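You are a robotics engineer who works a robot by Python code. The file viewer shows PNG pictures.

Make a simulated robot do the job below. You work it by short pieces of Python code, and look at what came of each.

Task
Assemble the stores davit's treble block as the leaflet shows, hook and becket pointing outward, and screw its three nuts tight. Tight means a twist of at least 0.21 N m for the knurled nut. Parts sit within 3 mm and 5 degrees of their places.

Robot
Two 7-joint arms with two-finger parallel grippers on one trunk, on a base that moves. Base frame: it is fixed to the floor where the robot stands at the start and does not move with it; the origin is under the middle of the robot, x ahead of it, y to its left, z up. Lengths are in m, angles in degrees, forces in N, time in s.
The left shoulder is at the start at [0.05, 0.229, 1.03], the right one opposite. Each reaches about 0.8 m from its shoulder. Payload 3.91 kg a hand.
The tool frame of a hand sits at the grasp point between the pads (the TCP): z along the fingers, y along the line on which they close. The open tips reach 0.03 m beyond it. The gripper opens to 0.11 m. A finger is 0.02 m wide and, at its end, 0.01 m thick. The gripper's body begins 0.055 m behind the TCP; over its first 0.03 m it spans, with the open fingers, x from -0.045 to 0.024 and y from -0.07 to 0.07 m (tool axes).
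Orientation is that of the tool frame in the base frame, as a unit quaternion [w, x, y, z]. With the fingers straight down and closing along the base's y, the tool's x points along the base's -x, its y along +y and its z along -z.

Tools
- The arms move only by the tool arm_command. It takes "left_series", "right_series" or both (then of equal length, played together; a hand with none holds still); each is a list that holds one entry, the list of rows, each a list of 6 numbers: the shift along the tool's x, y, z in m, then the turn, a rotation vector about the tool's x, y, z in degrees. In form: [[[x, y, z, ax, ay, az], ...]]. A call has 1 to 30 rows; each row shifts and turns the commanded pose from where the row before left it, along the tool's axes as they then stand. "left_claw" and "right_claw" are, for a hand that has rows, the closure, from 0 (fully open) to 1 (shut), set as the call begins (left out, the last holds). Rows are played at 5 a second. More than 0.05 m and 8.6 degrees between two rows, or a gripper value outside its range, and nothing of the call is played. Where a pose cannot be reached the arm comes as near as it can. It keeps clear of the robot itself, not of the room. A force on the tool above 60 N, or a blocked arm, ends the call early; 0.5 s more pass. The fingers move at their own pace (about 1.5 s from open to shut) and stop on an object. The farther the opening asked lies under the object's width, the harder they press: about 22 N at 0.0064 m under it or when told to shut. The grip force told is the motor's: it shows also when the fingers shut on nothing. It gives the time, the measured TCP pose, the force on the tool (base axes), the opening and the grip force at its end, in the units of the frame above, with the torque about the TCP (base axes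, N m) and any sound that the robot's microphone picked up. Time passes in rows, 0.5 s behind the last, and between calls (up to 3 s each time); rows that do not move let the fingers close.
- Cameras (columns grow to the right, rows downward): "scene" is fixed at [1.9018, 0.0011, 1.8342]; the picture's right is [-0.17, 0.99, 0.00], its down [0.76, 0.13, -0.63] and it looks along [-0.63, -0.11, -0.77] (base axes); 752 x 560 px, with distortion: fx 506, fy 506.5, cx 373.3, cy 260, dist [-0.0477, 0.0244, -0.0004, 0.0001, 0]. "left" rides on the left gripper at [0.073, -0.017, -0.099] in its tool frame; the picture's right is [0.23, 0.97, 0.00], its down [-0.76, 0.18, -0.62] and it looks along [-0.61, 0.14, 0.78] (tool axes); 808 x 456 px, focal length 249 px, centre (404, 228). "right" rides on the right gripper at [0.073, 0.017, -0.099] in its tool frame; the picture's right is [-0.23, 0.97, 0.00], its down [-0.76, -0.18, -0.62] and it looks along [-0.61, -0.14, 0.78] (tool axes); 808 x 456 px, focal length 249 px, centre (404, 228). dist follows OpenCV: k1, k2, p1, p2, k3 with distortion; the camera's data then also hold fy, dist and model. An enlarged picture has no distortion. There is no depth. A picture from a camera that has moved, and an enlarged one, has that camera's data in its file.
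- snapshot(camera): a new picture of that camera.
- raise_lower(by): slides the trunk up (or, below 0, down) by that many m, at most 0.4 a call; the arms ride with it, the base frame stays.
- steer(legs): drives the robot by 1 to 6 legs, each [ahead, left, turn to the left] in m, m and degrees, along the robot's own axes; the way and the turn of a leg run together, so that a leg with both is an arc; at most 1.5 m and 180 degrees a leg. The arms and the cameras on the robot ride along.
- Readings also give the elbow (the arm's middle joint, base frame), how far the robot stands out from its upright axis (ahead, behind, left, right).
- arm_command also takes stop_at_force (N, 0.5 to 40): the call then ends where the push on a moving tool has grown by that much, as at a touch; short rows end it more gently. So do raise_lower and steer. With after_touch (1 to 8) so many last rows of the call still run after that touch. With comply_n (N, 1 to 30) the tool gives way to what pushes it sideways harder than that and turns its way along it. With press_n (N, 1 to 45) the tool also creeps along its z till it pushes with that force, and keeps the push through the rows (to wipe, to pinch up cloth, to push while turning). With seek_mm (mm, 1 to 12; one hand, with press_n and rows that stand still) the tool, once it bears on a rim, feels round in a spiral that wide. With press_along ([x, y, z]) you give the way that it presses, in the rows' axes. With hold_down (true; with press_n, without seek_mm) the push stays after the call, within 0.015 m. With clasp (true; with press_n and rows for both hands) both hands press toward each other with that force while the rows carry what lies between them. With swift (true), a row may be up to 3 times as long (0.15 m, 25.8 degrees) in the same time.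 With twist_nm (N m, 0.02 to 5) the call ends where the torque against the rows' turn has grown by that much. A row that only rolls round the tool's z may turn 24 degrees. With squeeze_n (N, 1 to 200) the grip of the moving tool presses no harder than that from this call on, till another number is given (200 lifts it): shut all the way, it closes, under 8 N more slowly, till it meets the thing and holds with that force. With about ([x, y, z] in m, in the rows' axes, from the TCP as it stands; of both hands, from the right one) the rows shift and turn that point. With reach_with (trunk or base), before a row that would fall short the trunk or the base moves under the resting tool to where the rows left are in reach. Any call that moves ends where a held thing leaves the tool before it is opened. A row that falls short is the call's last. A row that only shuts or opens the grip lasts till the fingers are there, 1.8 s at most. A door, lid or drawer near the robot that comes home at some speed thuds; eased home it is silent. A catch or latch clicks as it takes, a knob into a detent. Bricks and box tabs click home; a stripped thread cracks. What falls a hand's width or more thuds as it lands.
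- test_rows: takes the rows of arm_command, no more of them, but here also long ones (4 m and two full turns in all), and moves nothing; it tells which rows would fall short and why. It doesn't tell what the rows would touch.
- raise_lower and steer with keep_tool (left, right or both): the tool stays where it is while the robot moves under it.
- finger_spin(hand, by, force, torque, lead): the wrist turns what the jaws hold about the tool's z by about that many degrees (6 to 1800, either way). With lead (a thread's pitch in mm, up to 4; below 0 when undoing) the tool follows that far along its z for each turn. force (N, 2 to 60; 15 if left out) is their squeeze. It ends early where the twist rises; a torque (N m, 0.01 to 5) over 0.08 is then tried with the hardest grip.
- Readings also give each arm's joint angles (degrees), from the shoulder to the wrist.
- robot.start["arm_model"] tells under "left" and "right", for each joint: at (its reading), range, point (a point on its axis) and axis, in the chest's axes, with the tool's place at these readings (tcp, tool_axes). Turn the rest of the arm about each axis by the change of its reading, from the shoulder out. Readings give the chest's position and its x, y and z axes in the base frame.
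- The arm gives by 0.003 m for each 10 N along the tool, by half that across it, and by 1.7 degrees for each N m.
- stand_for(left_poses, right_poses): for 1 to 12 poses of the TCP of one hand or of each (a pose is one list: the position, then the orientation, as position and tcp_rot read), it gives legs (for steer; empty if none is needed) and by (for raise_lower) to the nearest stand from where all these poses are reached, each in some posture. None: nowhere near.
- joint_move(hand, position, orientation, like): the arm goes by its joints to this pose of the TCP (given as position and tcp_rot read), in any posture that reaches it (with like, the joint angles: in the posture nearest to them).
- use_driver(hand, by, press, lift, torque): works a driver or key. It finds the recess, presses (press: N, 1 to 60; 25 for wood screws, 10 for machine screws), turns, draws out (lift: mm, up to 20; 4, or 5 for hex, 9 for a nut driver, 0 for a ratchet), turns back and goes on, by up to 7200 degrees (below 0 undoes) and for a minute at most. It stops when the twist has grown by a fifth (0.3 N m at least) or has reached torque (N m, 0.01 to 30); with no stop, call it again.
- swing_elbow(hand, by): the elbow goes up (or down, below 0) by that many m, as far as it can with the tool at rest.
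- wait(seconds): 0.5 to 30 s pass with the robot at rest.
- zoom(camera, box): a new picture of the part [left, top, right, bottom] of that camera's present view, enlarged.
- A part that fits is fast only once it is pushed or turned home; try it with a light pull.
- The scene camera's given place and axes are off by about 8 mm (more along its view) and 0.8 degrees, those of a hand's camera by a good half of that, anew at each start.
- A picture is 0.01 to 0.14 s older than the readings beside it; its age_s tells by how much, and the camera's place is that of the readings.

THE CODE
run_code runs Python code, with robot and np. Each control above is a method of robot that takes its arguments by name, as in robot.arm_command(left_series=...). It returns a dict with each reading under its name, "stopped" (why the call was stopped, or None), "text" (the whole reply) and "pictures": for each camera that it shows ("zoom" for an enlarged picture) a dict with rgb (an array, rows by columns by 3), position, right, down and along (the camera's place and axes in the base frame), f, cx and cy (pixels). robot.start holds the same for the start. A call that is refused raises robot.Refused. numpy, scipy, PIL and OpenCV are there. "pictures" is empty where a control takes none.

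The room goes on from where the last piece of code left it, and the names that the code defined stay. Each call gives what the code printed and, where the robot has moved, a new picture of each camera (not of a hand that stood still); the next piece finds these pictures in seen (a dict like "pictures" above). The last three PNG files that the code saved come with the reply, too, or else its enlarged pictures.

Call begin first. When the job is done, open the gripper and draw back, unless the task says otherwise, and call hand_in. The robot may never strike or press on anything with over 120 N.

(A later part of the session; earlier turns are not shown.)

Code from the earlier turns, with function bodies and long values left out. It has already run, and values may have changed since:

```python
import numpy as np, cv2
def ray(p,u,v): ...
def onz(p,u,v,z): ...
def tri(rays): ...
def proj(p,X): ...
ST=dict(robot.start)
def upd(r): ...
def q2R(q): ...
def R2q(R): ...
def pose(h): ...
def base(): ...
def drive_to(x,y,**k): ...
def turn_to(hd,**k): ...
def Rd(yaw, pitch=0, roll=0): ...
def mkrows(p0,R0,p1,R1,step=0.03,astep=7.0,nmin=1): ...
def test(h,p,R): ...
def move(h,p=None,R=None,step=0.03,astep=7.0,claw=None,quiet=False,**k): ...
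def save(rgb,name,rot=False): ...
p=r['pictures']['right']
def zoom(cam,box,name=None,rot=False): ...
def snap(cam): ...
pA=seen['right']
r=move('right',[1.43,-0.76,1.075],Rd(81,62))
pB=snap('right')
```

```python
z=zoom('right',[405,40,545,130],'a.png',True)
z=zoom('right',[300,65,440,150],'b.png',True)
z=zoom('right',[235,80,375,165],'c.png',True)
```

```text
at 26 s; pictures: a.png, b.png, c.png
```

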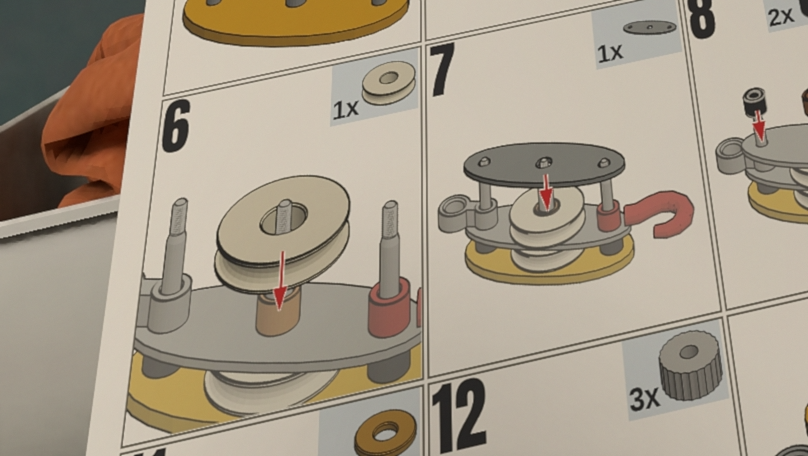

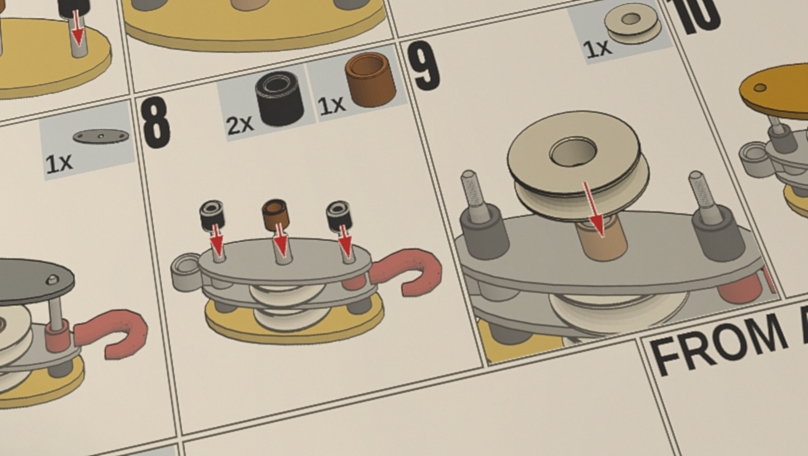

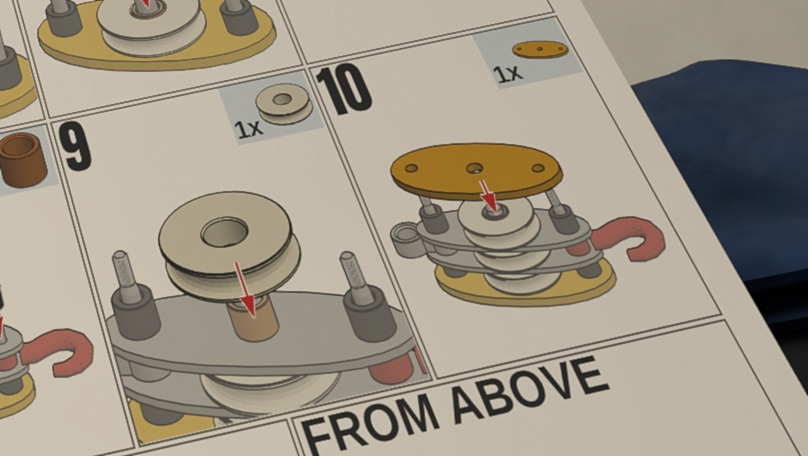

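```python
r=move('right',[1.44,-0.76,1.01],Rd(81,56))
z=zoom('right',[415,40,560,140],'a.png',True)
z=zoom('right',[315,60,440,150],'b.png',True)
z=zoom('right',[230,85,350,170],'c.png',True)
```

```text
right at [ 1.4409 -0.7598  1.0073] err mm [ 0.9  0.2 -2.7] ang 0.5 F [0.2, 0.3, -0.4] w 0.11 stop: None
at 27 s; pictures: scene, right, a.png, b.png, c.png
```

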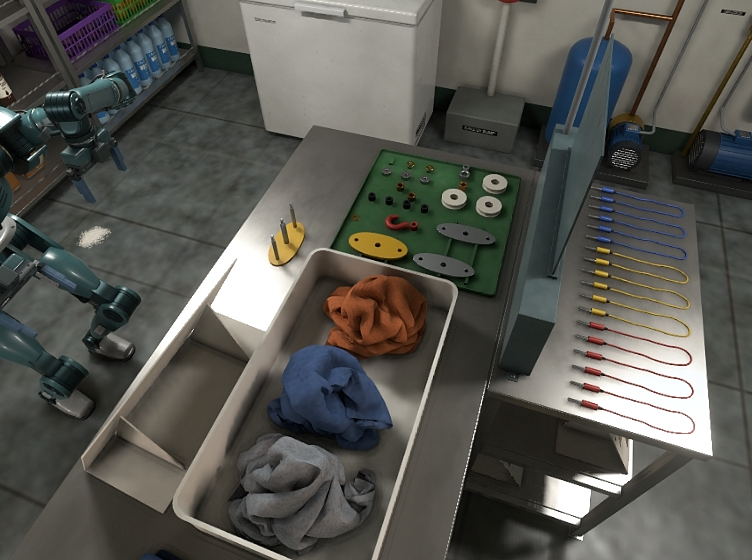

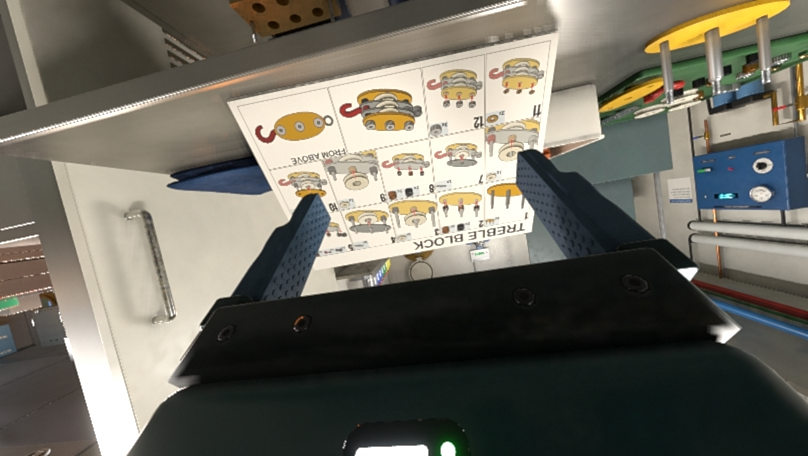

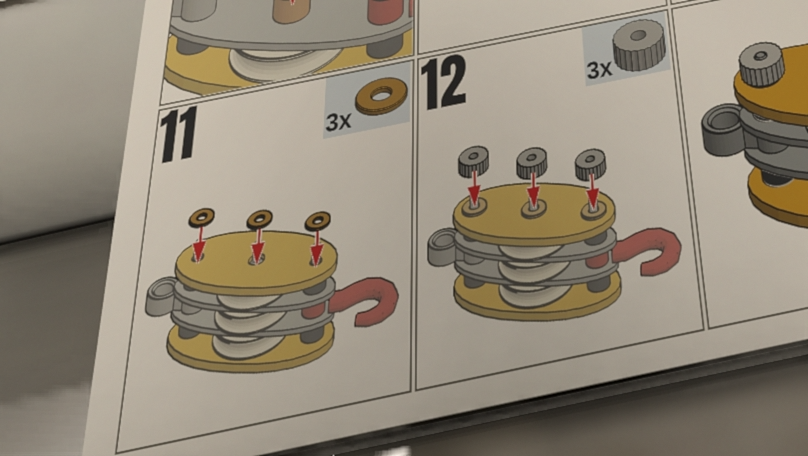

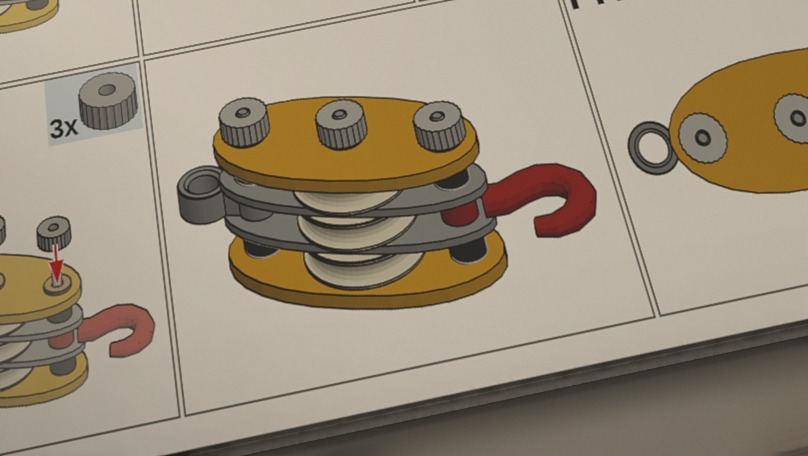

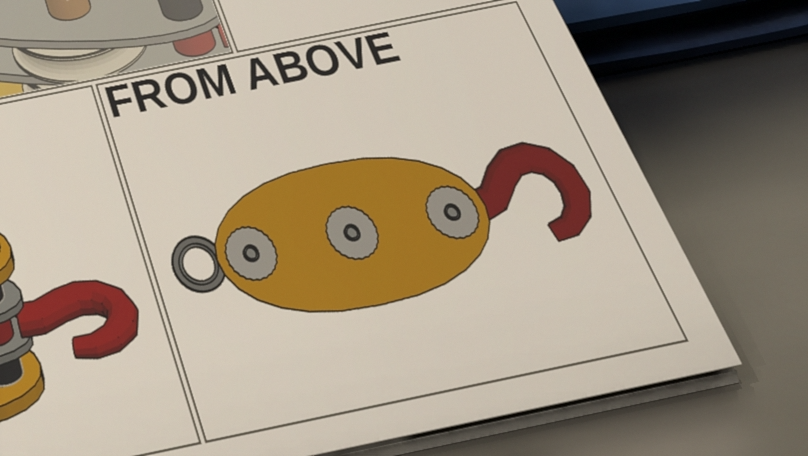

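```python
r=move('right',[1.48,-0.77,1.09],Rd(81,68))
z=zoom('right',[300,110,420,190],'a.png',True)
```

```text
right at [ 1.4782 -0.7676  1.091 ] err mm [-1.8  2.4  1. ] ang 0.2 F [-0.4, 0.2, 0.1] w 0.11 stop: None
at 28 s; pictures: scene, right, a.png
```

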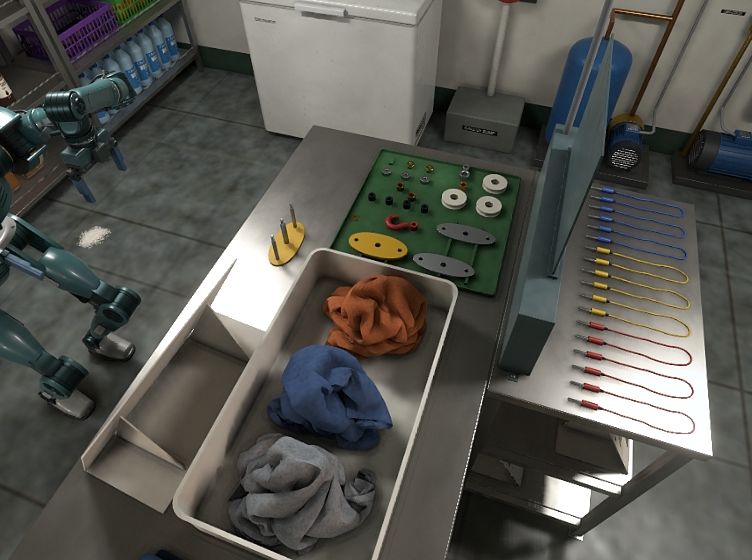

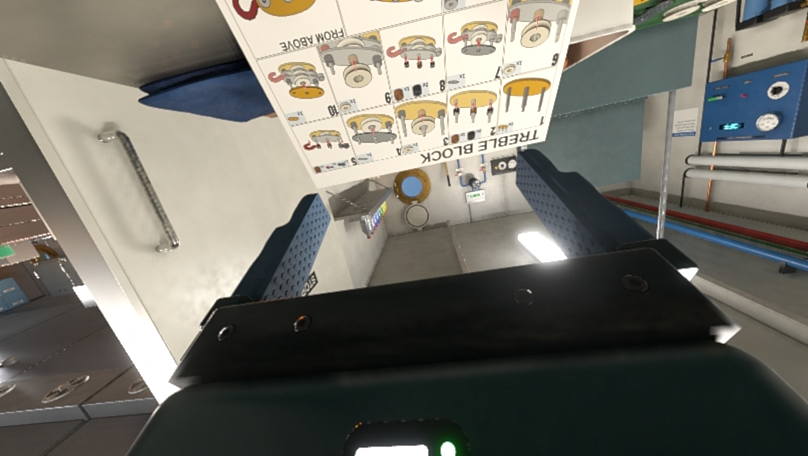

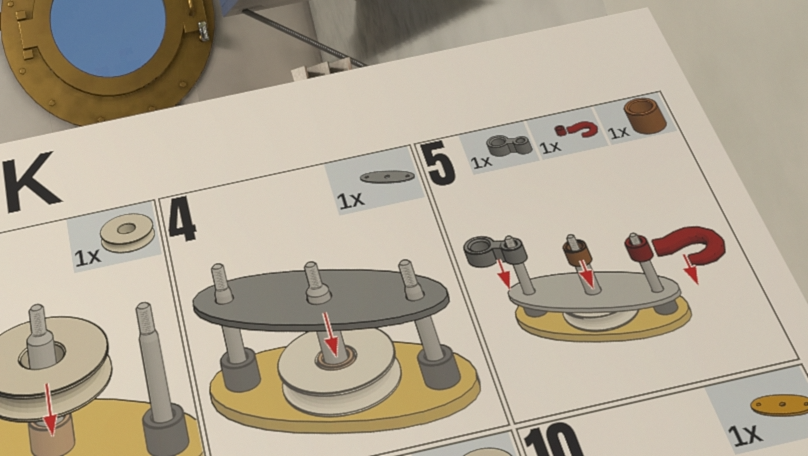

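```python
r=move('right',[1.44,-0.86,1.07],Rd(81,0))
S=snap('scene')
b=base(); a=np.radians(b[2]); fw=np.array([np.cos(a),np.sin(a),0]); lf=np.array([-np.sin(a),np.cos(a),0]); o0=np.array([b[0],b[1],0])
def onplane(p,u,v,P0,n):
    o,d=ray(p,u,v); return o+d*((np.array(P0)-o)@n)/(d@n)
for n,(u,v,l) in dict(lknee=(140,303,.11),rknee=(85,375,-.11),ltoe=(135,353,.11),rtoe=(95,410,-.11)).items():
    X=onplane(S,u,v,o0+lf*l,lf); print(n,(X-o0)@fw,X[2])
z=zoom('scene',[0,130,260,430],'a.png')
print(ST['right_position'],ST['right_tcp_rot'])
```

```text
right at [ 1.4423 -0.8595  1.0746] err mm [2.3 0.5 4.6] ang 0.5 F [-0.1, 0.0, -0.5] w 0.11 stop: None
lknee 0.3228224011370624 0.5056936200057323
rknee 0.18429167154012696 0.3251424602956836
ltoe 0.1059040394337862 0.051904445243033726
rtoe 0.0006215320802938809 -0.10400294670491572
[1.4423, -0.8595, 1.0746] [-0.003, -0.651, 0.759, 0.002]
at 31 s; pictures: scene, right, a.png
```

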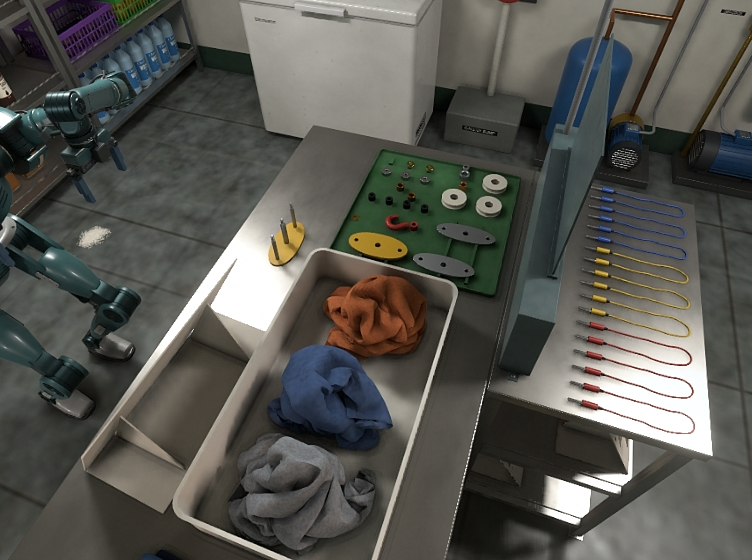

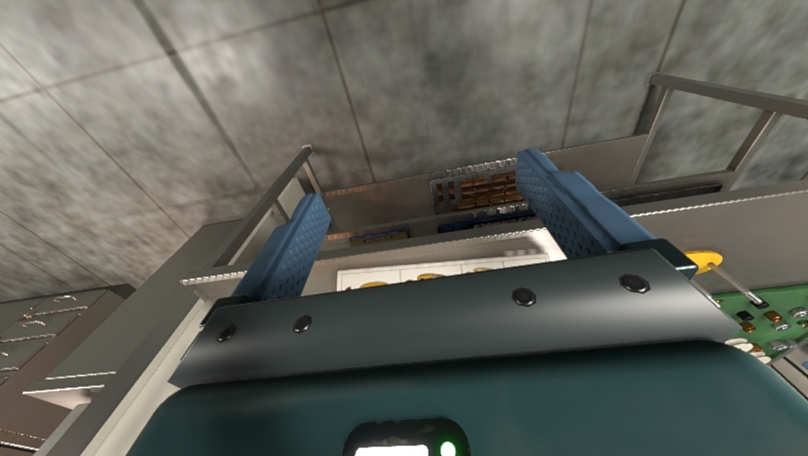

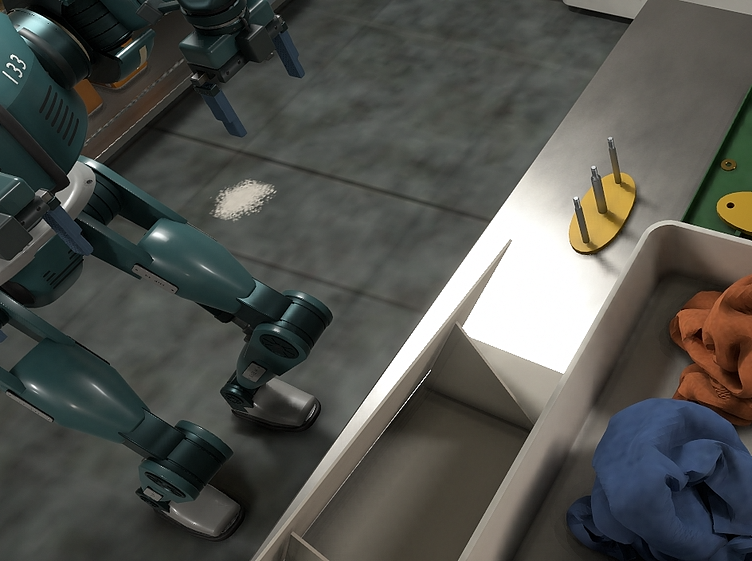

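```python
TH=np.radians(-9.0); O=np.array([0.535,-0.43]); U=np.array([np.cos(TH),np.sin(TH)]); V=np.array([-np.sin(TH),np.cos(TH)])
def uv(p): d=np.array(p[:2])-O; return np.array([d@U,d@V])
def xy(u,v): return O+u*U+v*V
def after(legs):
    b=base().copy()
    for l in legs:
        a=np.radians(b[2]); b[0]+=l[0]*np.cos(a)-l[1]*np.sin(a); b[1]+=l[0]*np.sin(a)+l[1]*np.cos(a); b[2]+=l[2]
    return b
parts=dict(g2=[1.075,0.04,0.835],g1=[0.958,0.095,.835],yel=[1.039,-.131,.835],base=[1.064,-.373,.93],sheave=[.744,.17,.83],sheave2=[.83,.14,.83],becket=[.72,.08,.83],nut=[.72,-.16,.83],hook=[.94,-.09,.83])
for n,p in parts.items():
    for h in ('left_poses','right_poses'):
        r=robot.stand_for(**{h:[p+R2q(Rd(81))]})
        if r.get('legs') is not None:
            b=after(r['legs']); print(n,uv(p),h,'stand uv',uv(b),'hd',b[2],'by',r['by'])
        else: print(n,h,r['text'])
pR=seen['right']
print(tri([ray(pR,655,75),ray(robot.start['pictures']['right'],369,112)]), uv(onz(pR,655,75,0)))
z=zoom('right',[280,60,808,300],'a.png',True)
```

```text
g2 [0.4598 0.5487] left_poses stand uv [ 0.5403 -0.2319] hd 20.700000000000003 by 0.0
g2 [0.4598 0.5487] right_poses stand uv [ 0.3903 -0.2311] hd 140.7 by 0.0
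g1 left_poses legs: None
by: None
g1 [0.3357 0.5847] right_poses stand uv [-0.3565  0.3728] hd 80.7 by 0.0
yel [0.451  0.3742] left_poses stand uv [ 0.7657 -0.1581] hd 80.7 by 0.0
yel [0.451  0.3742] right_poses stand uv [ 0.3157 -0.1557] hd 80.7 by 0.0
base [0.5136 0.1391] left_poses stand uv [ 0.7645 -0.3831] hd 80.7 by 0.0
base [0.5136 0.1391] right_poses stand uv [ 0.5399 -0.3069] hd 80.7 by 0.0
sheave [0.1126 0.6253] left_poses stand uv [-0.3577  0.1478] hd -9.299999999999997 by 0.0
sheave [0.1126 0.6253] right_poses stand uv [-0.3577  0.1478] hd 80.7 by 0.0
sheave2 [0.2022 0.6091] left_poses stand uv [-0.3565  0.3728] hd -9.299999999999997 by 0.0
sheave2 [0.2022 0.6091] right_poses stand uv [-0.3573  0.2228] hd 80.7 by 0.0
becket [0.1029 0.5327] left_poses stand uv [ 0.2403 -0.2303] hd 20.700000000000003 by 0.0
becket [0.1029 0.5327] right_poses stand uv [-0.3581  0.0728] hd 80.7 by 0.0
nut [0.1405 0.2956] left_poses stand uv [ 0.4653 -0.2315] hd 80.7 by 0.0
nut [0.1405 0.2956] right_poses stand uv [ 0.2403 -0.2303] hd 110.7 by 0.0
hook [0.3468 0.3992] left_poses stand uv [ 0.6153 -0.2323] hd 50.7 by 0.0
hook [0.3468 0.3992] right_poses stand uv [ 0.3153 -0.2307] hd 110.7 by 0.0
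(array([ 0.5205, -0.4048, -0.0047]), [0.012268371196872465, 0.012268371196872364]) [-0.0197  0.0101]
at 31 s; pictures: scene, a.png
```

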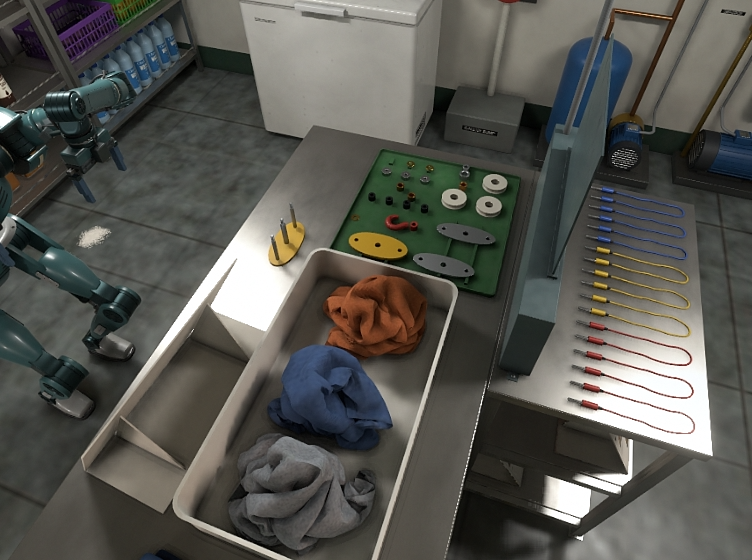

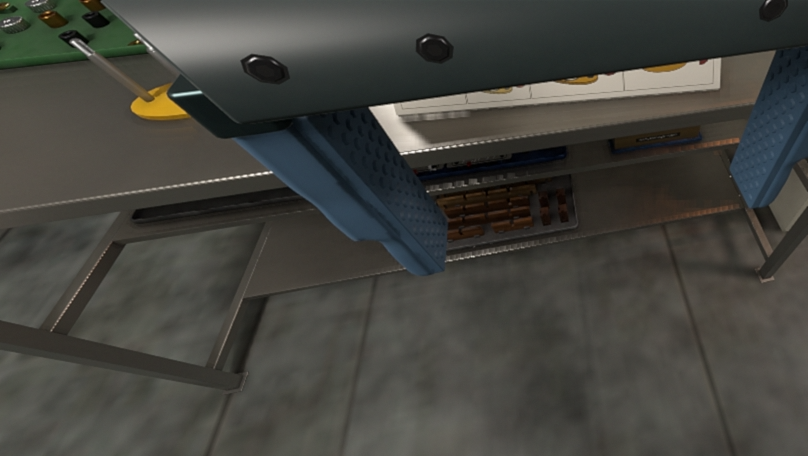

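```python
X,e=tri([ray(pA,528,231),ray(S,237.5,258.5)]); print('leaflet top-left',X,uv(X),e)
X=onz(pA,555,30,0.815); print('bottom-left',X,uv(X))
X=onz(pA,226,99,0.815); print('bottom-right',X,uv(X))
X,e=tri([ray(pA,590,84),ray(S,312,252)]); print('tub corner',X,uv(X),e)
r=drive_to(*xy(0.33,-0.72))
r=drive_to(*xy(0.33,-0.36))
print(uv(base()),r['text'])
```

```text
leaflet top-left [ 1.3237 -0.3647  1.0835] [0.7687 0.1879] [0.008029553375386774, 0.00802955337538634]
bottom-left [ 1.2693 -0.489   0.815 ] [0.7345 0.0566]
bottom-right [ 1.6947 -0.6048  0.815 ] [1.1728 0.0088]
tub corner [ 1.1338 -0.2843  0.8483] [0.5687 0.2376] [0.024166758484780206, 0.024166758484780414]
drive [ 0.74  -1.189 79.8  ] None
drive [ 0.8105 -0.8399 79.9   ] None
[ 0.3362 -0.3618] clock: 37.4
left_position: [0.7343, -0.4065, 1.0522]
left_tcp_rot: [0.0, -0.64, 0.769, 0.0]
left_wrist_force: [0.8, -0.1, -0.5]
left_ft_torque: [-0.02, -0.02, -0.01]
left_grip_width: 0.11
left_grip_force: 0.2
left_joint angles: [107.4, 36.3, -73.0, 98.4, -70.5, 114.1, -111.5]
left_elbow: [0.4695, -0.4764, 1.1126]
right_position: [1.0734, -0.4839, 1.0751]
right_tcp_rot: [-0.001, -0.643, 0.766, 0.002]
right_wrist_force: [0.1, 0.0, 0.1]
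right_ft_torque: [0.0, -0.02, 0.0]
right_grip_width: 0.11
right_grip_force: 0.1
right_joint angles: [124.3, 44.5, -90.6, 99.8, -60.9, 108.0, -120.7]
right_elbow: [1.2789, -0.6811, 1.1637]
trunk travel left (down, up): [-0.249, 0.254]
robot x, y, heading: [0.8105, -0.8399, 79.9]
stands out: [0.459, 0.295, 0.465, 0.494]
chest position: [0.8075, -0.841, 1.0294]
chest axes: [[0.1829, 0.9831, 0.0005], [-0.9831, 0.1829, 0.0001], [0.0, -0.0005, 1.0]]
at 37 s; pictures: scene, right, left
```

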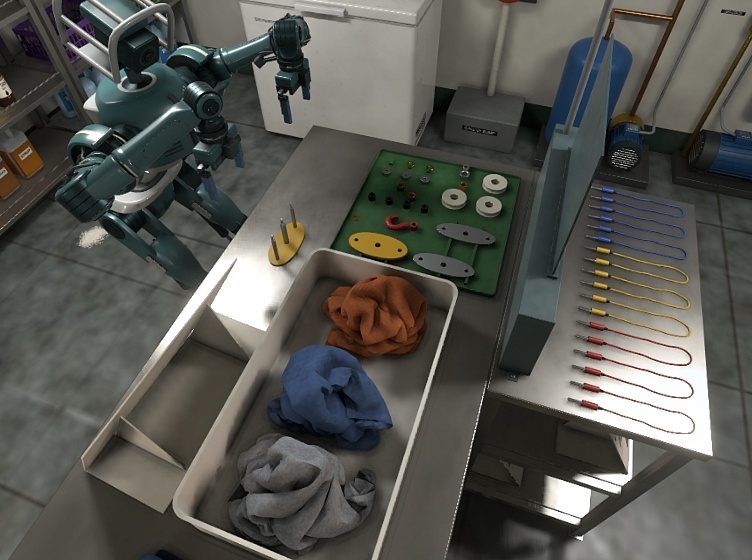

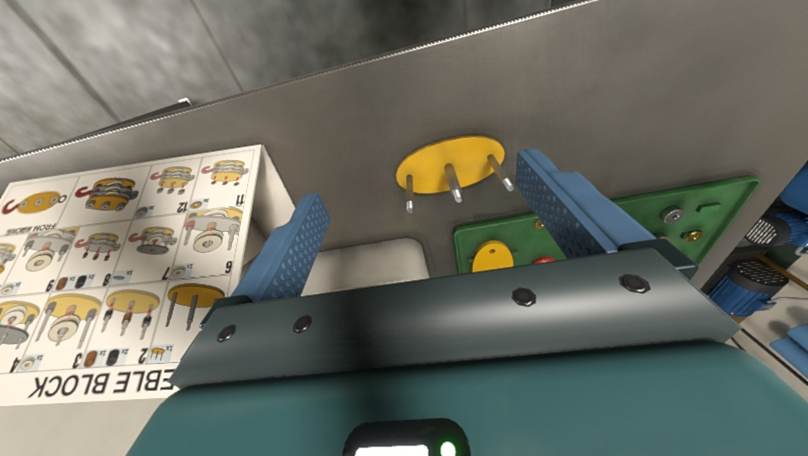

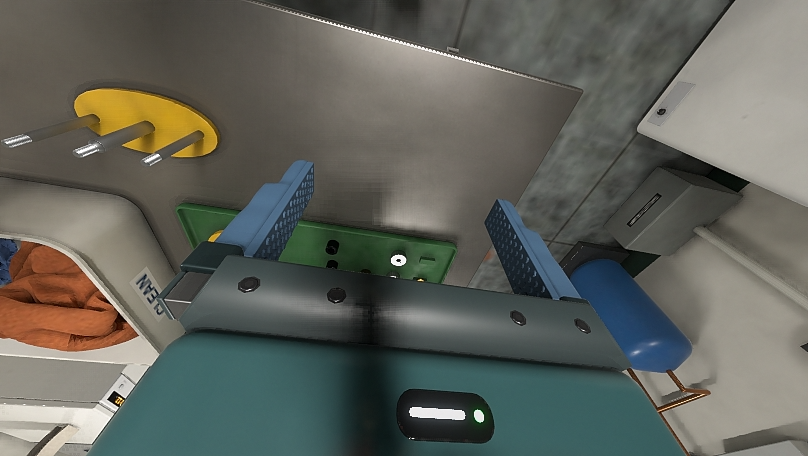

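```python
L=seen['left'];Rr=seen['right']
for p,pts in ((L,[(583,90),(400,42),(250,1),(470,290)]),(Rr,[(5,159),(300,83),(590,1)])):
    for q in pts: X=onz(p,*q,0.815); print(X,uv(X))
r=move('right',list(xy(0.50,-0.0))+[1.075],Rd(81))
r=drive_to(*xy(0.40,-0.25))
print(uv(base()))
for i in range(3):
    r=upd(robot.wait(seconds=0.5)); print(r['left_position'],r['left_tcp_rot'],r['right_position'],r['chest position'],r['robot x, y, heading'])
```

```text
[ 0.5201 -0.4317  0.815 ] [-0.0144 -0.004 ]
[ 0.7398 -0.4674  0.815 ] [ 0.2081 -0.0049]
[ 0.8901 -0.4932  0.815 ] [ 0.3606 -0.0069]
[ 0.5739 -0.0474  0.815 ] [-0.0214  0.384 ]
[ 1.6495 -0.6462  0.815 ] [ 1.1346 -0.0392]
[ 1.1832 -0.5547  0.815 ] [ 0.6597 -0.0218]
[ 0.8512 -0.4959  0.815 ] [ 0.3226 -0.0156]
right at [ 1.0271 -0.5045  1.0751] err mm [-1.7  3.7  0.1] ang 0.2 F [0.1, 0.5, -0.7] w 0.11 stop: None
drive [ 0.8858 -0.7407 79.5   ] None
[ 0.3951 -0.252 ]
[0.8138, -0.3041, 1.0511] [0.0, -0.64, 0.768, 0.0] [1.108, -0.4041, 1.0764] [0.8883, -0.7397, 1.0285] [0.8861, -0.7402, 79.5]
[0.8138, -0.304, 1.0511] [0.0, -0.64, 0.768, 0.0] [1.108, -0.404, 1.0764] [0.8884, -0.7397, 1.0285] [0.8862, -0.7402, 79.5]
[0.8138, -0.304, 1.0511] [0.0, -0.64, 0.768, 0.0] [1.108, -0.404, 1.0764] [0.8884, -0.7397, 1.0285] [0.8862, -0.7402, 79.5]
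at 41 s; pictures: scene, right, left
```

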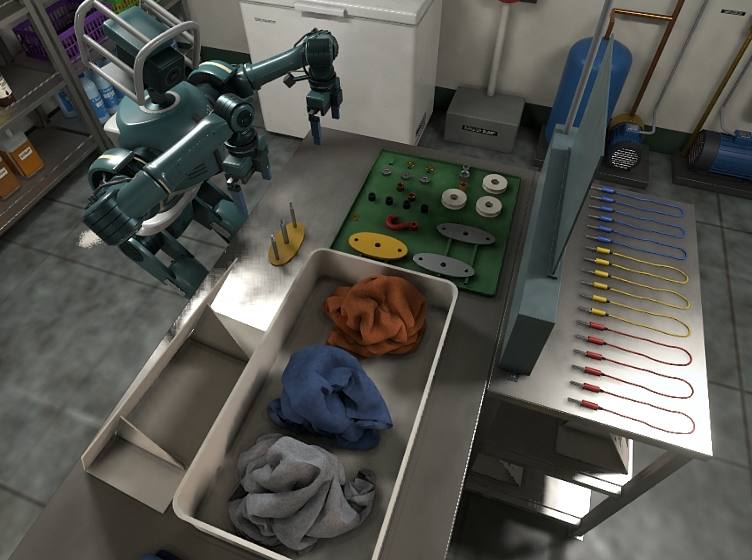

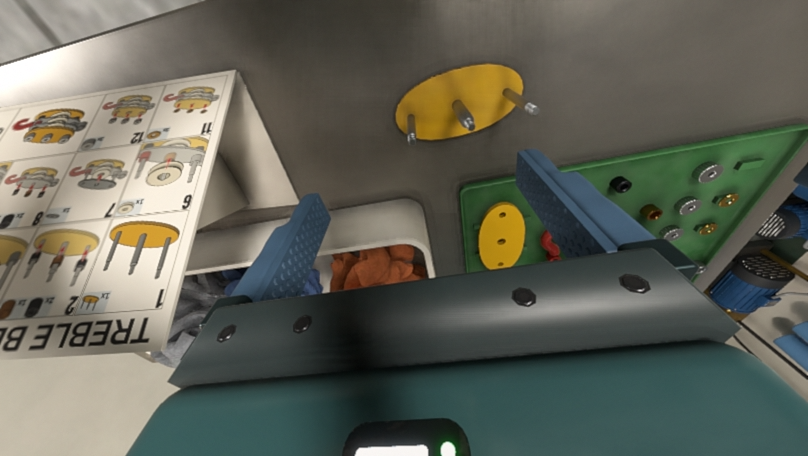

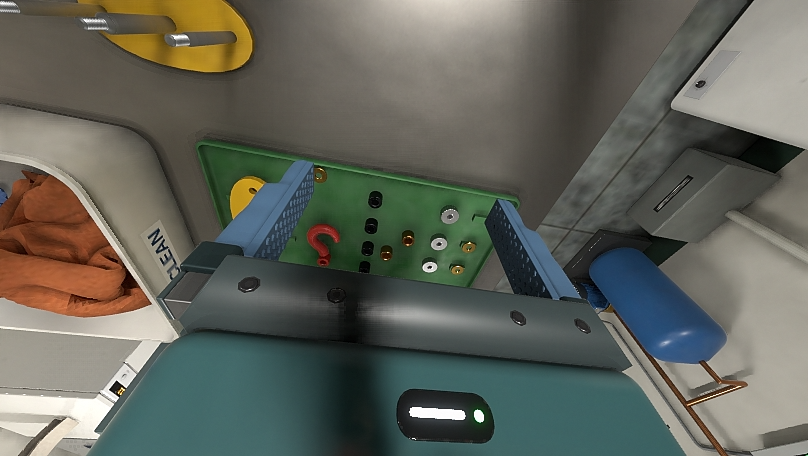

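```python
TH=np.radians(-10.0); O=np.array([0.52,-0.432]); U=np.array([np.cos(TH),np.sin(TH)]); V=np.array([-np.sin(TH),np.cos(TH)])
HD=80.0
def P3(u,v,z): return np.array(list(xy(u,v))+[z])
print(uv(base()))
r=move('left',P3(0.22,0.30,0.96),Rd(HD))
for i in range(2):
    r=upd(robot.wait(seconds=0.5)); print(r['left_position'],r['left_tcp_rot'],r['chest position'])
print(r['text'])
z=zoom('left',[280,0,540,240],'a.png',True)
```

```text
[ 0.4142 -0.2399]
left at [ 0.7896 -0.1749  0.962 ] err mm [ 0.8 -0.1  2. ] ang 0.3 F [-0.6, -0.1, -0.2] w 0.11 stop: None
[0.7898, -0.1751, 0.9622] [-0.001, -0.643, 0.766, 0.0] [0.8877, -0.7396, 1.0306]
[0.7898, -0.1751, 0.9622] [-0.001, -0.643, 0.766, 0.0] [0.8877, -0.7396, 1.0306]
clock: 44.1
left_position: [0.7898, -0.1751, 0.9622]
left_tcp_rot: [-0.001, -0.643, 0.766, 0.0]
left_wrist_force: [0.4, -0.6, 1.2]
left_mean force: [0.16, 0.18, 0.32]
left_ft_torque: [0.01, 0.02, -0.02]
left_grip_width: 0.11
left_grip_force: 0.1
left_joint angles: [103.7, 34.1, -89.7, 76.4, -80.6, 100.5, -136.3]
left_elbow: [0.5641, -0.3627, 1.0957]
right_position: [1.108, -0.404, 1.0764]
right_tcp_rot: [0.0, -0.651, 0.759, 0.001]
right_wrist_force: [-0.4, -0.9, -0.1]
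right_mean force: [-0.11, 0.43, 0.03]
right_ft_torque: [0.0, 0.0, 0.04]
right_grip_width: 0.11
right_grip_force: 0.2
right_joint angles: [128.7, 40.9, -93.0, 105.2, -55.5, 103.2, -114.0]
right_elbow: [1.3422, -0.5801, 1.1827]
trunk travel left (down, up): [-0.249, 0.254]
robot x, y, heading: [0.8862, -0.7402, 79.5]
stands out: [0.587, 0.295, 0.449, 0.477]
chest position: [0.8877, -0.7396, 1.0306]
chest axes: [[0.1817, 0.9834, 0.0], [-0.9834, 0.1817, 0.0], [0.0, 0.0, 1.0]]
at 44 s; pictures: scene, left, a.png
```

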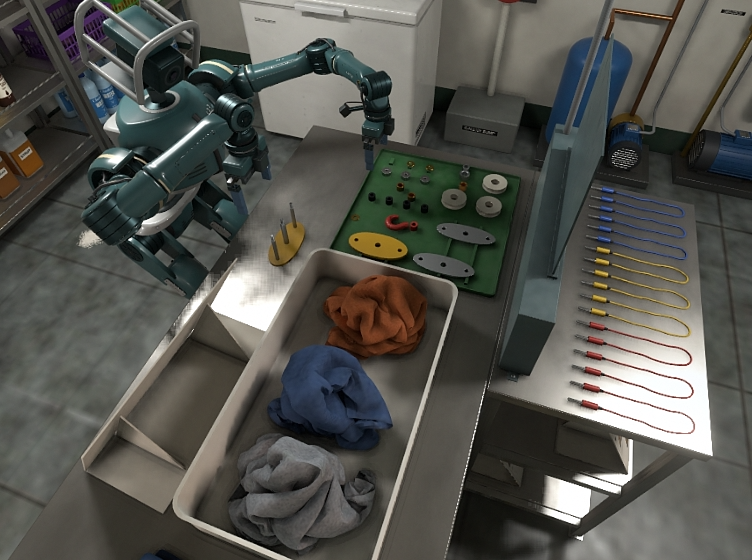

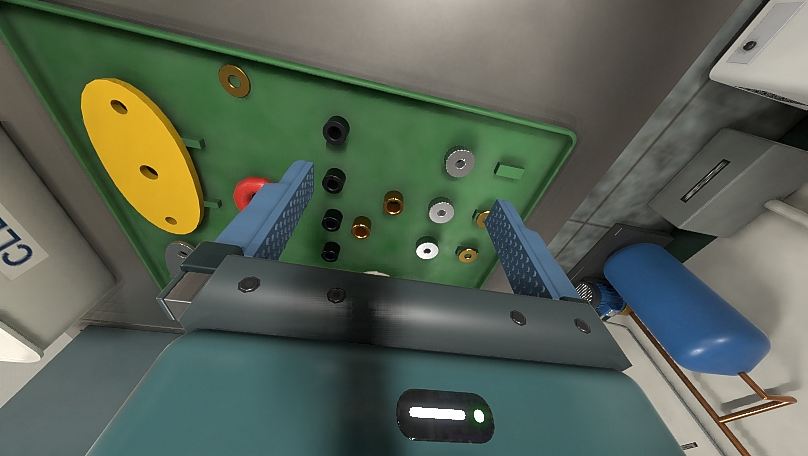

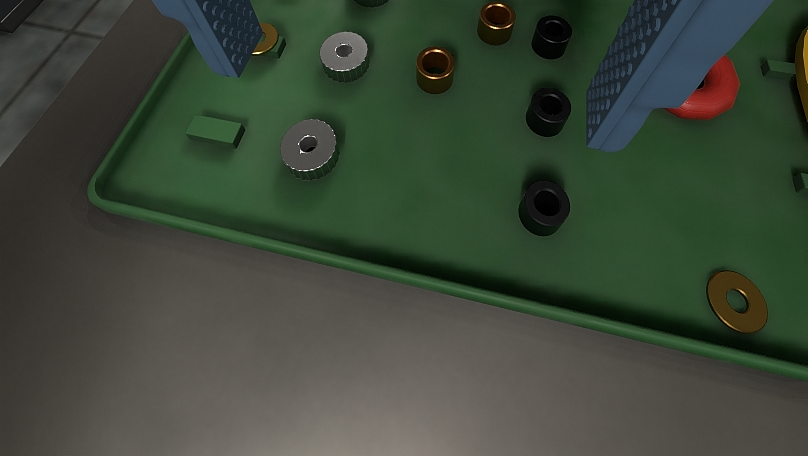

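```python
L=seen['left']
F0={n:onz(L,u,v,z) for n,(u,v,z) in dict(s1=(336,131,.827),s2=(334,181,.827),s3=(332,220,.827),s4=(331,251,.827),b1=(394,203,.827),b2=(361,227,.827),n1=(460,163,.825),n2=(441,210,.825),n3=(427,249,.825),w0=(235,81,.82)).items()}
for n in F0: print(n,F0[n],uv(F0[n]))
def strip(p): return {k:v for k,v in p.items() if k!='rgb'}
def zoom_at(cam,p,X,half=38,name=None,rot=False):
    u,v=proj(p,X); hw=half*808/456
    if not(0<u<808 and 0<v<456): return None
    box=[max(0,u-hw),max(0,v-half),min(808,u+hw),min(456,v+half)]
    z=zoom(cam,box,name,rot); z['parent']=strip(p); return z
VIEWS=[]
def collect(cam,names):
    upd(robot.wait(seconds=0.5))
    p=snap(cam); rec=dict(cam=cam,p=strip(p),rgb=p['rgb'],z={},tcp=pose(cam))
    for n in names:
        u,v=proj(p,F0[n])
        if 70<u<738 and 40<v<265:
            rec['z'][n]=zoom_at(cam,p,F0[n])
    VIEWS.append(rec); return rec
import time; t=time.time()
rec=collect('left',F0.keys()); print(time.time()-t, {k:strip(v) for k,v in list(rec['z'].items())[:1]})
ims=[cv2.resize(z['rgb'],(404,228)) for z in rec['z'].values()]
while len(ims)%3: ims.append(ims[0]*0)
save(np.vstack([np.hstack(ims[i:i+3]) for i in range(0,len(ims),3)]),'a.png')
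```

```text
s1 [ 0.851 -0.173  0.827] [0.281  0.3126]
s2 [ 0.8587 -0.1216  0.827 ] [0.2797 0.3645]
s3 [ 0.867  -0.0704  0.827 ] [0.279  0.4164]
s4 [ 0.8744 -0.02    0.827 ] [0.2775 0.4673]
b1 [ 0.7954 -0.0979  0.827 ] [0.2132 0.3768]
b2 [ 0.8337 -0.0618  0.827 ] [0.2446 0.419 ]
n1 [ 0.7308 -0.1478  0.825 ] [0.1582 0.3165]
n2 [ 0.7414 -0.0902  0.825 ] [0.1586 0.3751]
n3 [ 0.7504 -0.0286  0.825 ] [0.1568 0.4373]
w0 [ 0.9329 -0.2073  0.82  ] [0.3676 0.293 ]
12.132210969924927 {'s1': {'position': array([ 0.7932, -0.2485,  1.0615]), 'right': array([-0.9983, -0.0569,  0.0016]), 'down': array([-0.0436,  0.7829,  0.6207]), 'along': array([-0.0366,  0.6196, -0.7841]), 'f': 1495.0, 'cx': 811.6, 'cy': 809.9, 'age_s': 0.025, 'parent': {'position': array([ 0.7932, -0.2485,  1.0615]), 'right': array([-0.9983, -0.0569,  0.0016]), 'down': array([-0.0436,  0.7829,  0.6207]), 'along': array([-0.0366,  0.6196, -0.7841]), 'f': 249.2, 'cx': 404.0, 'cy': 228.0, 'age_s': 0.025}}}
at 45 s; pictures: scene, a.png
```

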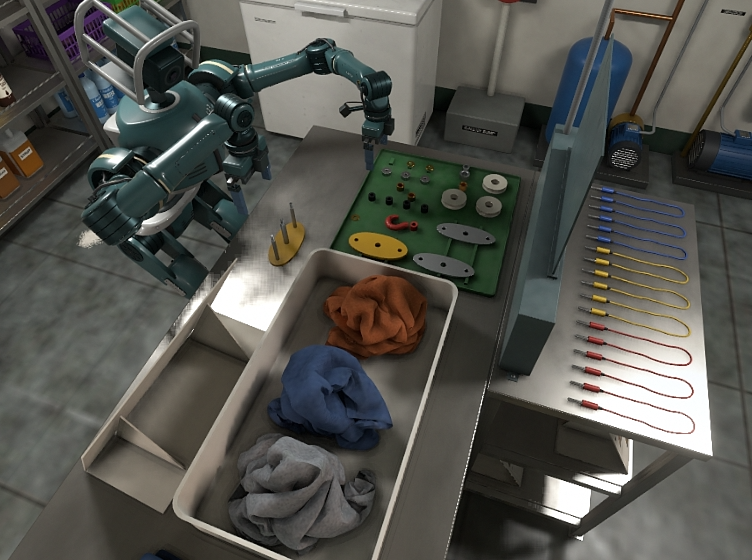

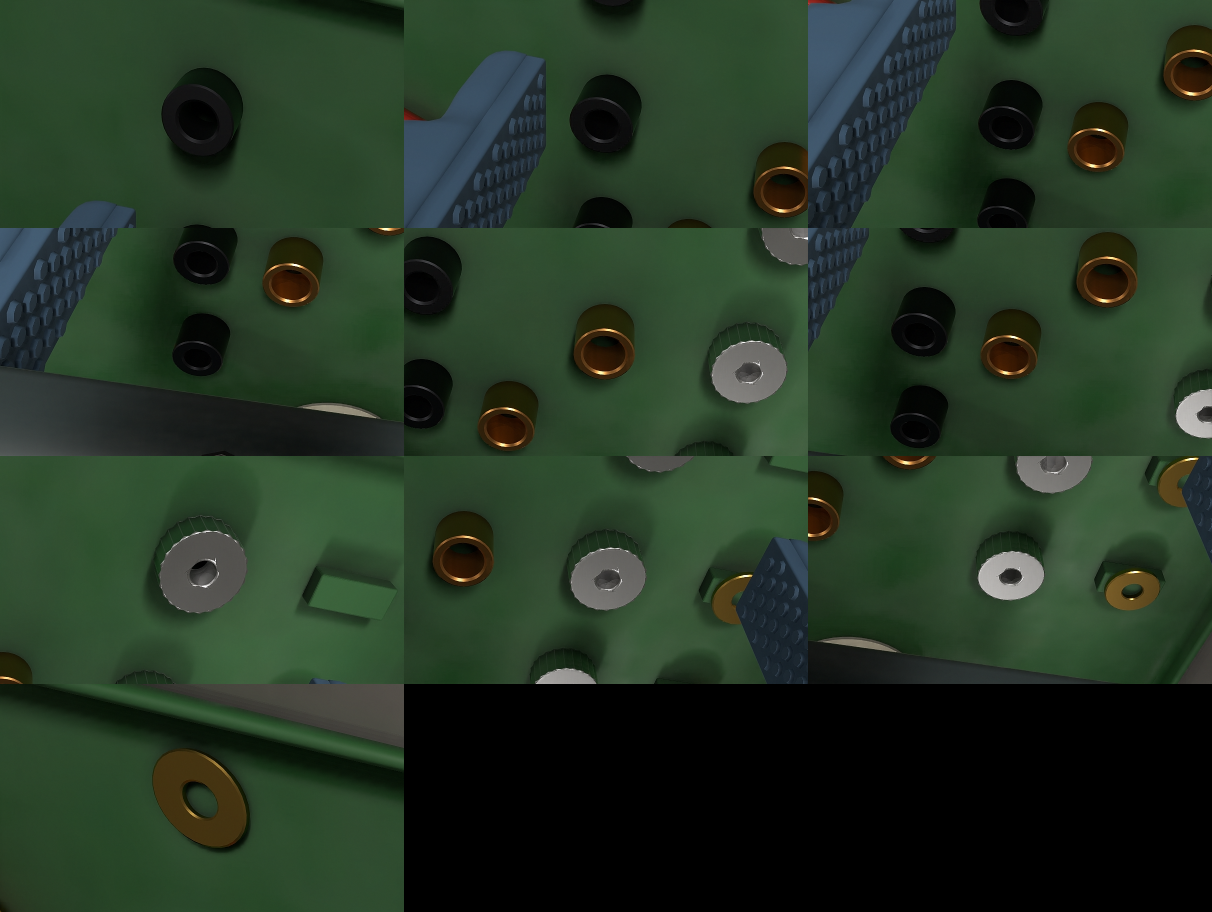

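```python
CAMT={'left':np.array([0.073,-0.017,-0.099]),'right':np.array([0.073,0.017,-0.099])}
def view_pose(h,T,R,dist,fx=0.0):
    d=np.array([-0.27,(0.06 if h=='left' else -0.06)+fx,0.96]); d/=np.linalg.norm(d)
    return np.array(T)-R.apply(CAMT[h]+d*dist)
def safe_move(h,p,R,**k):
    t=test(h,p,R)
    if 'every row is in reach' not in t: print('SKIP',t[:300]); return None
    return move(h,p,R,**k)
T=P3(0.20,0.36,0.83)
names=['n1','n2','n3','w0','b1','b2']
for (dy,pi,ro,dist) in [(-20,15,0,0.24),(0,30,0,0.25),(0,0,20,0.25),(20,0,-20,0.25),(45,0,0,0.22),(90,0,0,0.22),(90,20,15,0.26),(135,0,0,0.22),(180,0,0,0.22),(180,-20,0,0.28),(135,-15,15,0.3),(45,10,0,0.33)]:
    R=Rd(HD+dy,pi,ro); p=view_pose('left',T,R,dist)
    if p[2]<0.925: p[2]=0.925
    r=safe_move('left',p,R)
    if r is None: continue
    if r['stopped']: break
    rec=collect('left',names); print(dy,pi,ro,list(rec['z']),ST['left_joint angles'])
```

```text
left at [ 0.7618 -0.1339  0.9575] err mm [-2.3 -0.3 -1.7] ang 0.4 F [-0.6, 0.0, -0.2] w 0.11 stop: None
-20 15 0 ['n1', 'n2', 'n3', 'w0', 'b1', 'b2'] [102.7, 42.3, -89.1, 81.1, -87.3, 86.3, -160.4]
left at [ 0.7674 -0.1743  0.9551] err mm [1.3 2.5 0.1] ang 0.6 F [-0.8, -0.1, -0.3] w 0.11 stop: None
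0 30 0 ['n1', 'n2', 'n3', 'b1', 'b2'] [103.6, 50.8, -90.7, 106.5, -104.3, 80.3, -122.4]
left at [ 0.7296 -0.0987  0.9607] err mm [-1.4 -0.6 -1.3] ang 0.3 F [0.4, -0.2, 0.7] w 0.11 stop: None
0 0 20 ['n1', 'n2', 'n3', 'b1', 'b2'] [98.9, 34.3, -84.2, 48.3, -72.4, 97.6, -161.9]
left at [ 0.8247 -0.1013  0.9631] err mm [ 0.4 -2.5 -0.3] ang 0.3 F [0.0, -0.4, 0.0] w 0.11 stop: None
20 0 -20 ['n1', 'n2', 'n3', 'b1', 'b2'] [103.3, -6.1, -113.9, 10.1, -80.0, 110.0, -148.6]
left at [ 0.7684 -0.1018  0.9433] err mm [-0.2  1.5  0.9] ang 0.3 F [-0.2, -0.1, 0.2] w 0.11 stop: None
45 0 0 ['n1', 'n2', 'n3', 'b1', 'b2'] [107.6, 25.0, -105.8, 51.6, -72.5, 93.8, -109.3]
left at [ 0.7658 -0.1135  0.9427] err mm [0.3 0.1 0.3] ang 0.3 F [-0.3, -0.3, -0.1] w 0.11 stop: None
90 0 0 ['n1', 'n2', 'n3', 'b1'] [109.4, 27.5, -107.6, 57.4, -71.3, 92.4, -61.7]
left at [ 0.8171 -0.158   0.9694] err mm [-1.8  2.1  1.9] ang 0.2 F [-0.2, -0.1, 0.2] w 0.11 stop: None
90 20 15 ['n1', 'n2', 'n3', 'b1', 'b2'] [120.0, 22.9, -114.6, 81.4, -85.0, 89.6, -40.1]
left at [ 0.7726 -0.1248  0.9417] err mm [ 2.  -1.7 -0.7] ang 0.3 F [0.7, 0.0, 0.3] w 0.11 stop: None
135 0 0 ['n1', 'n2', 'n3', 'w0', 'b1'] [111.8, 28.4, -111.4, 62.4, -68.4, 89.7, -14.0]
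left at [ 0.7798 -0.1255  0.942 ] err mm [-1.1  0.7 -0.4] ang 0.2 F [-1.1, 0.1, -0.7] w 0.11 stop: None
180 0 0 ['n1', 'n2', 'w0', 'b1', 'b2'] [114.0, 26.5, -116.0, 61.6, -64.4, 88.0, 30.3]
left at [ 0.7717 -0.1686  0.9884] err mm [ 1.7 -1.6 -2.3] ang 0.4 F [0.1, 0.0, 0.5] w 0.11 stop: None
180 -20 0 ['n1', 'n2', 'w0', 'b1', 'b2'] [127.2, 40.8, -116.7, 93.2, -77.8, 74.5, 48.2]
left at [ 0.7739 -0.1747  1.0096] err mm [-0.7 -0.5  0.7] ang 0.3 F [-1.0, 0.7, 0.2] w 0.11 stop: None
135 -15 15 ['n1', 'n2', 'n3', 'w0', 'b1', 'b2'] [127.6, 41.2, -113.1, 93.1, -78.2, 77.9, 5.4]
left at [ 0.8133 -0.1537  1.0434] err mm [0.7 1.  1.4] ang 0.3 F [-0.3, 0.1, 0.5] w 0.11 stop: None
45 10 0 ['n1', 'n2', 'n3', 'b1', 'b2'] [121.1, 23.4, -105.8, 65.6, -73.4, 98.3, -95.7]
at 72 s; pictures: scene, left, 210_zoom.png, 211_zoom.png, 212_zoom.png
```

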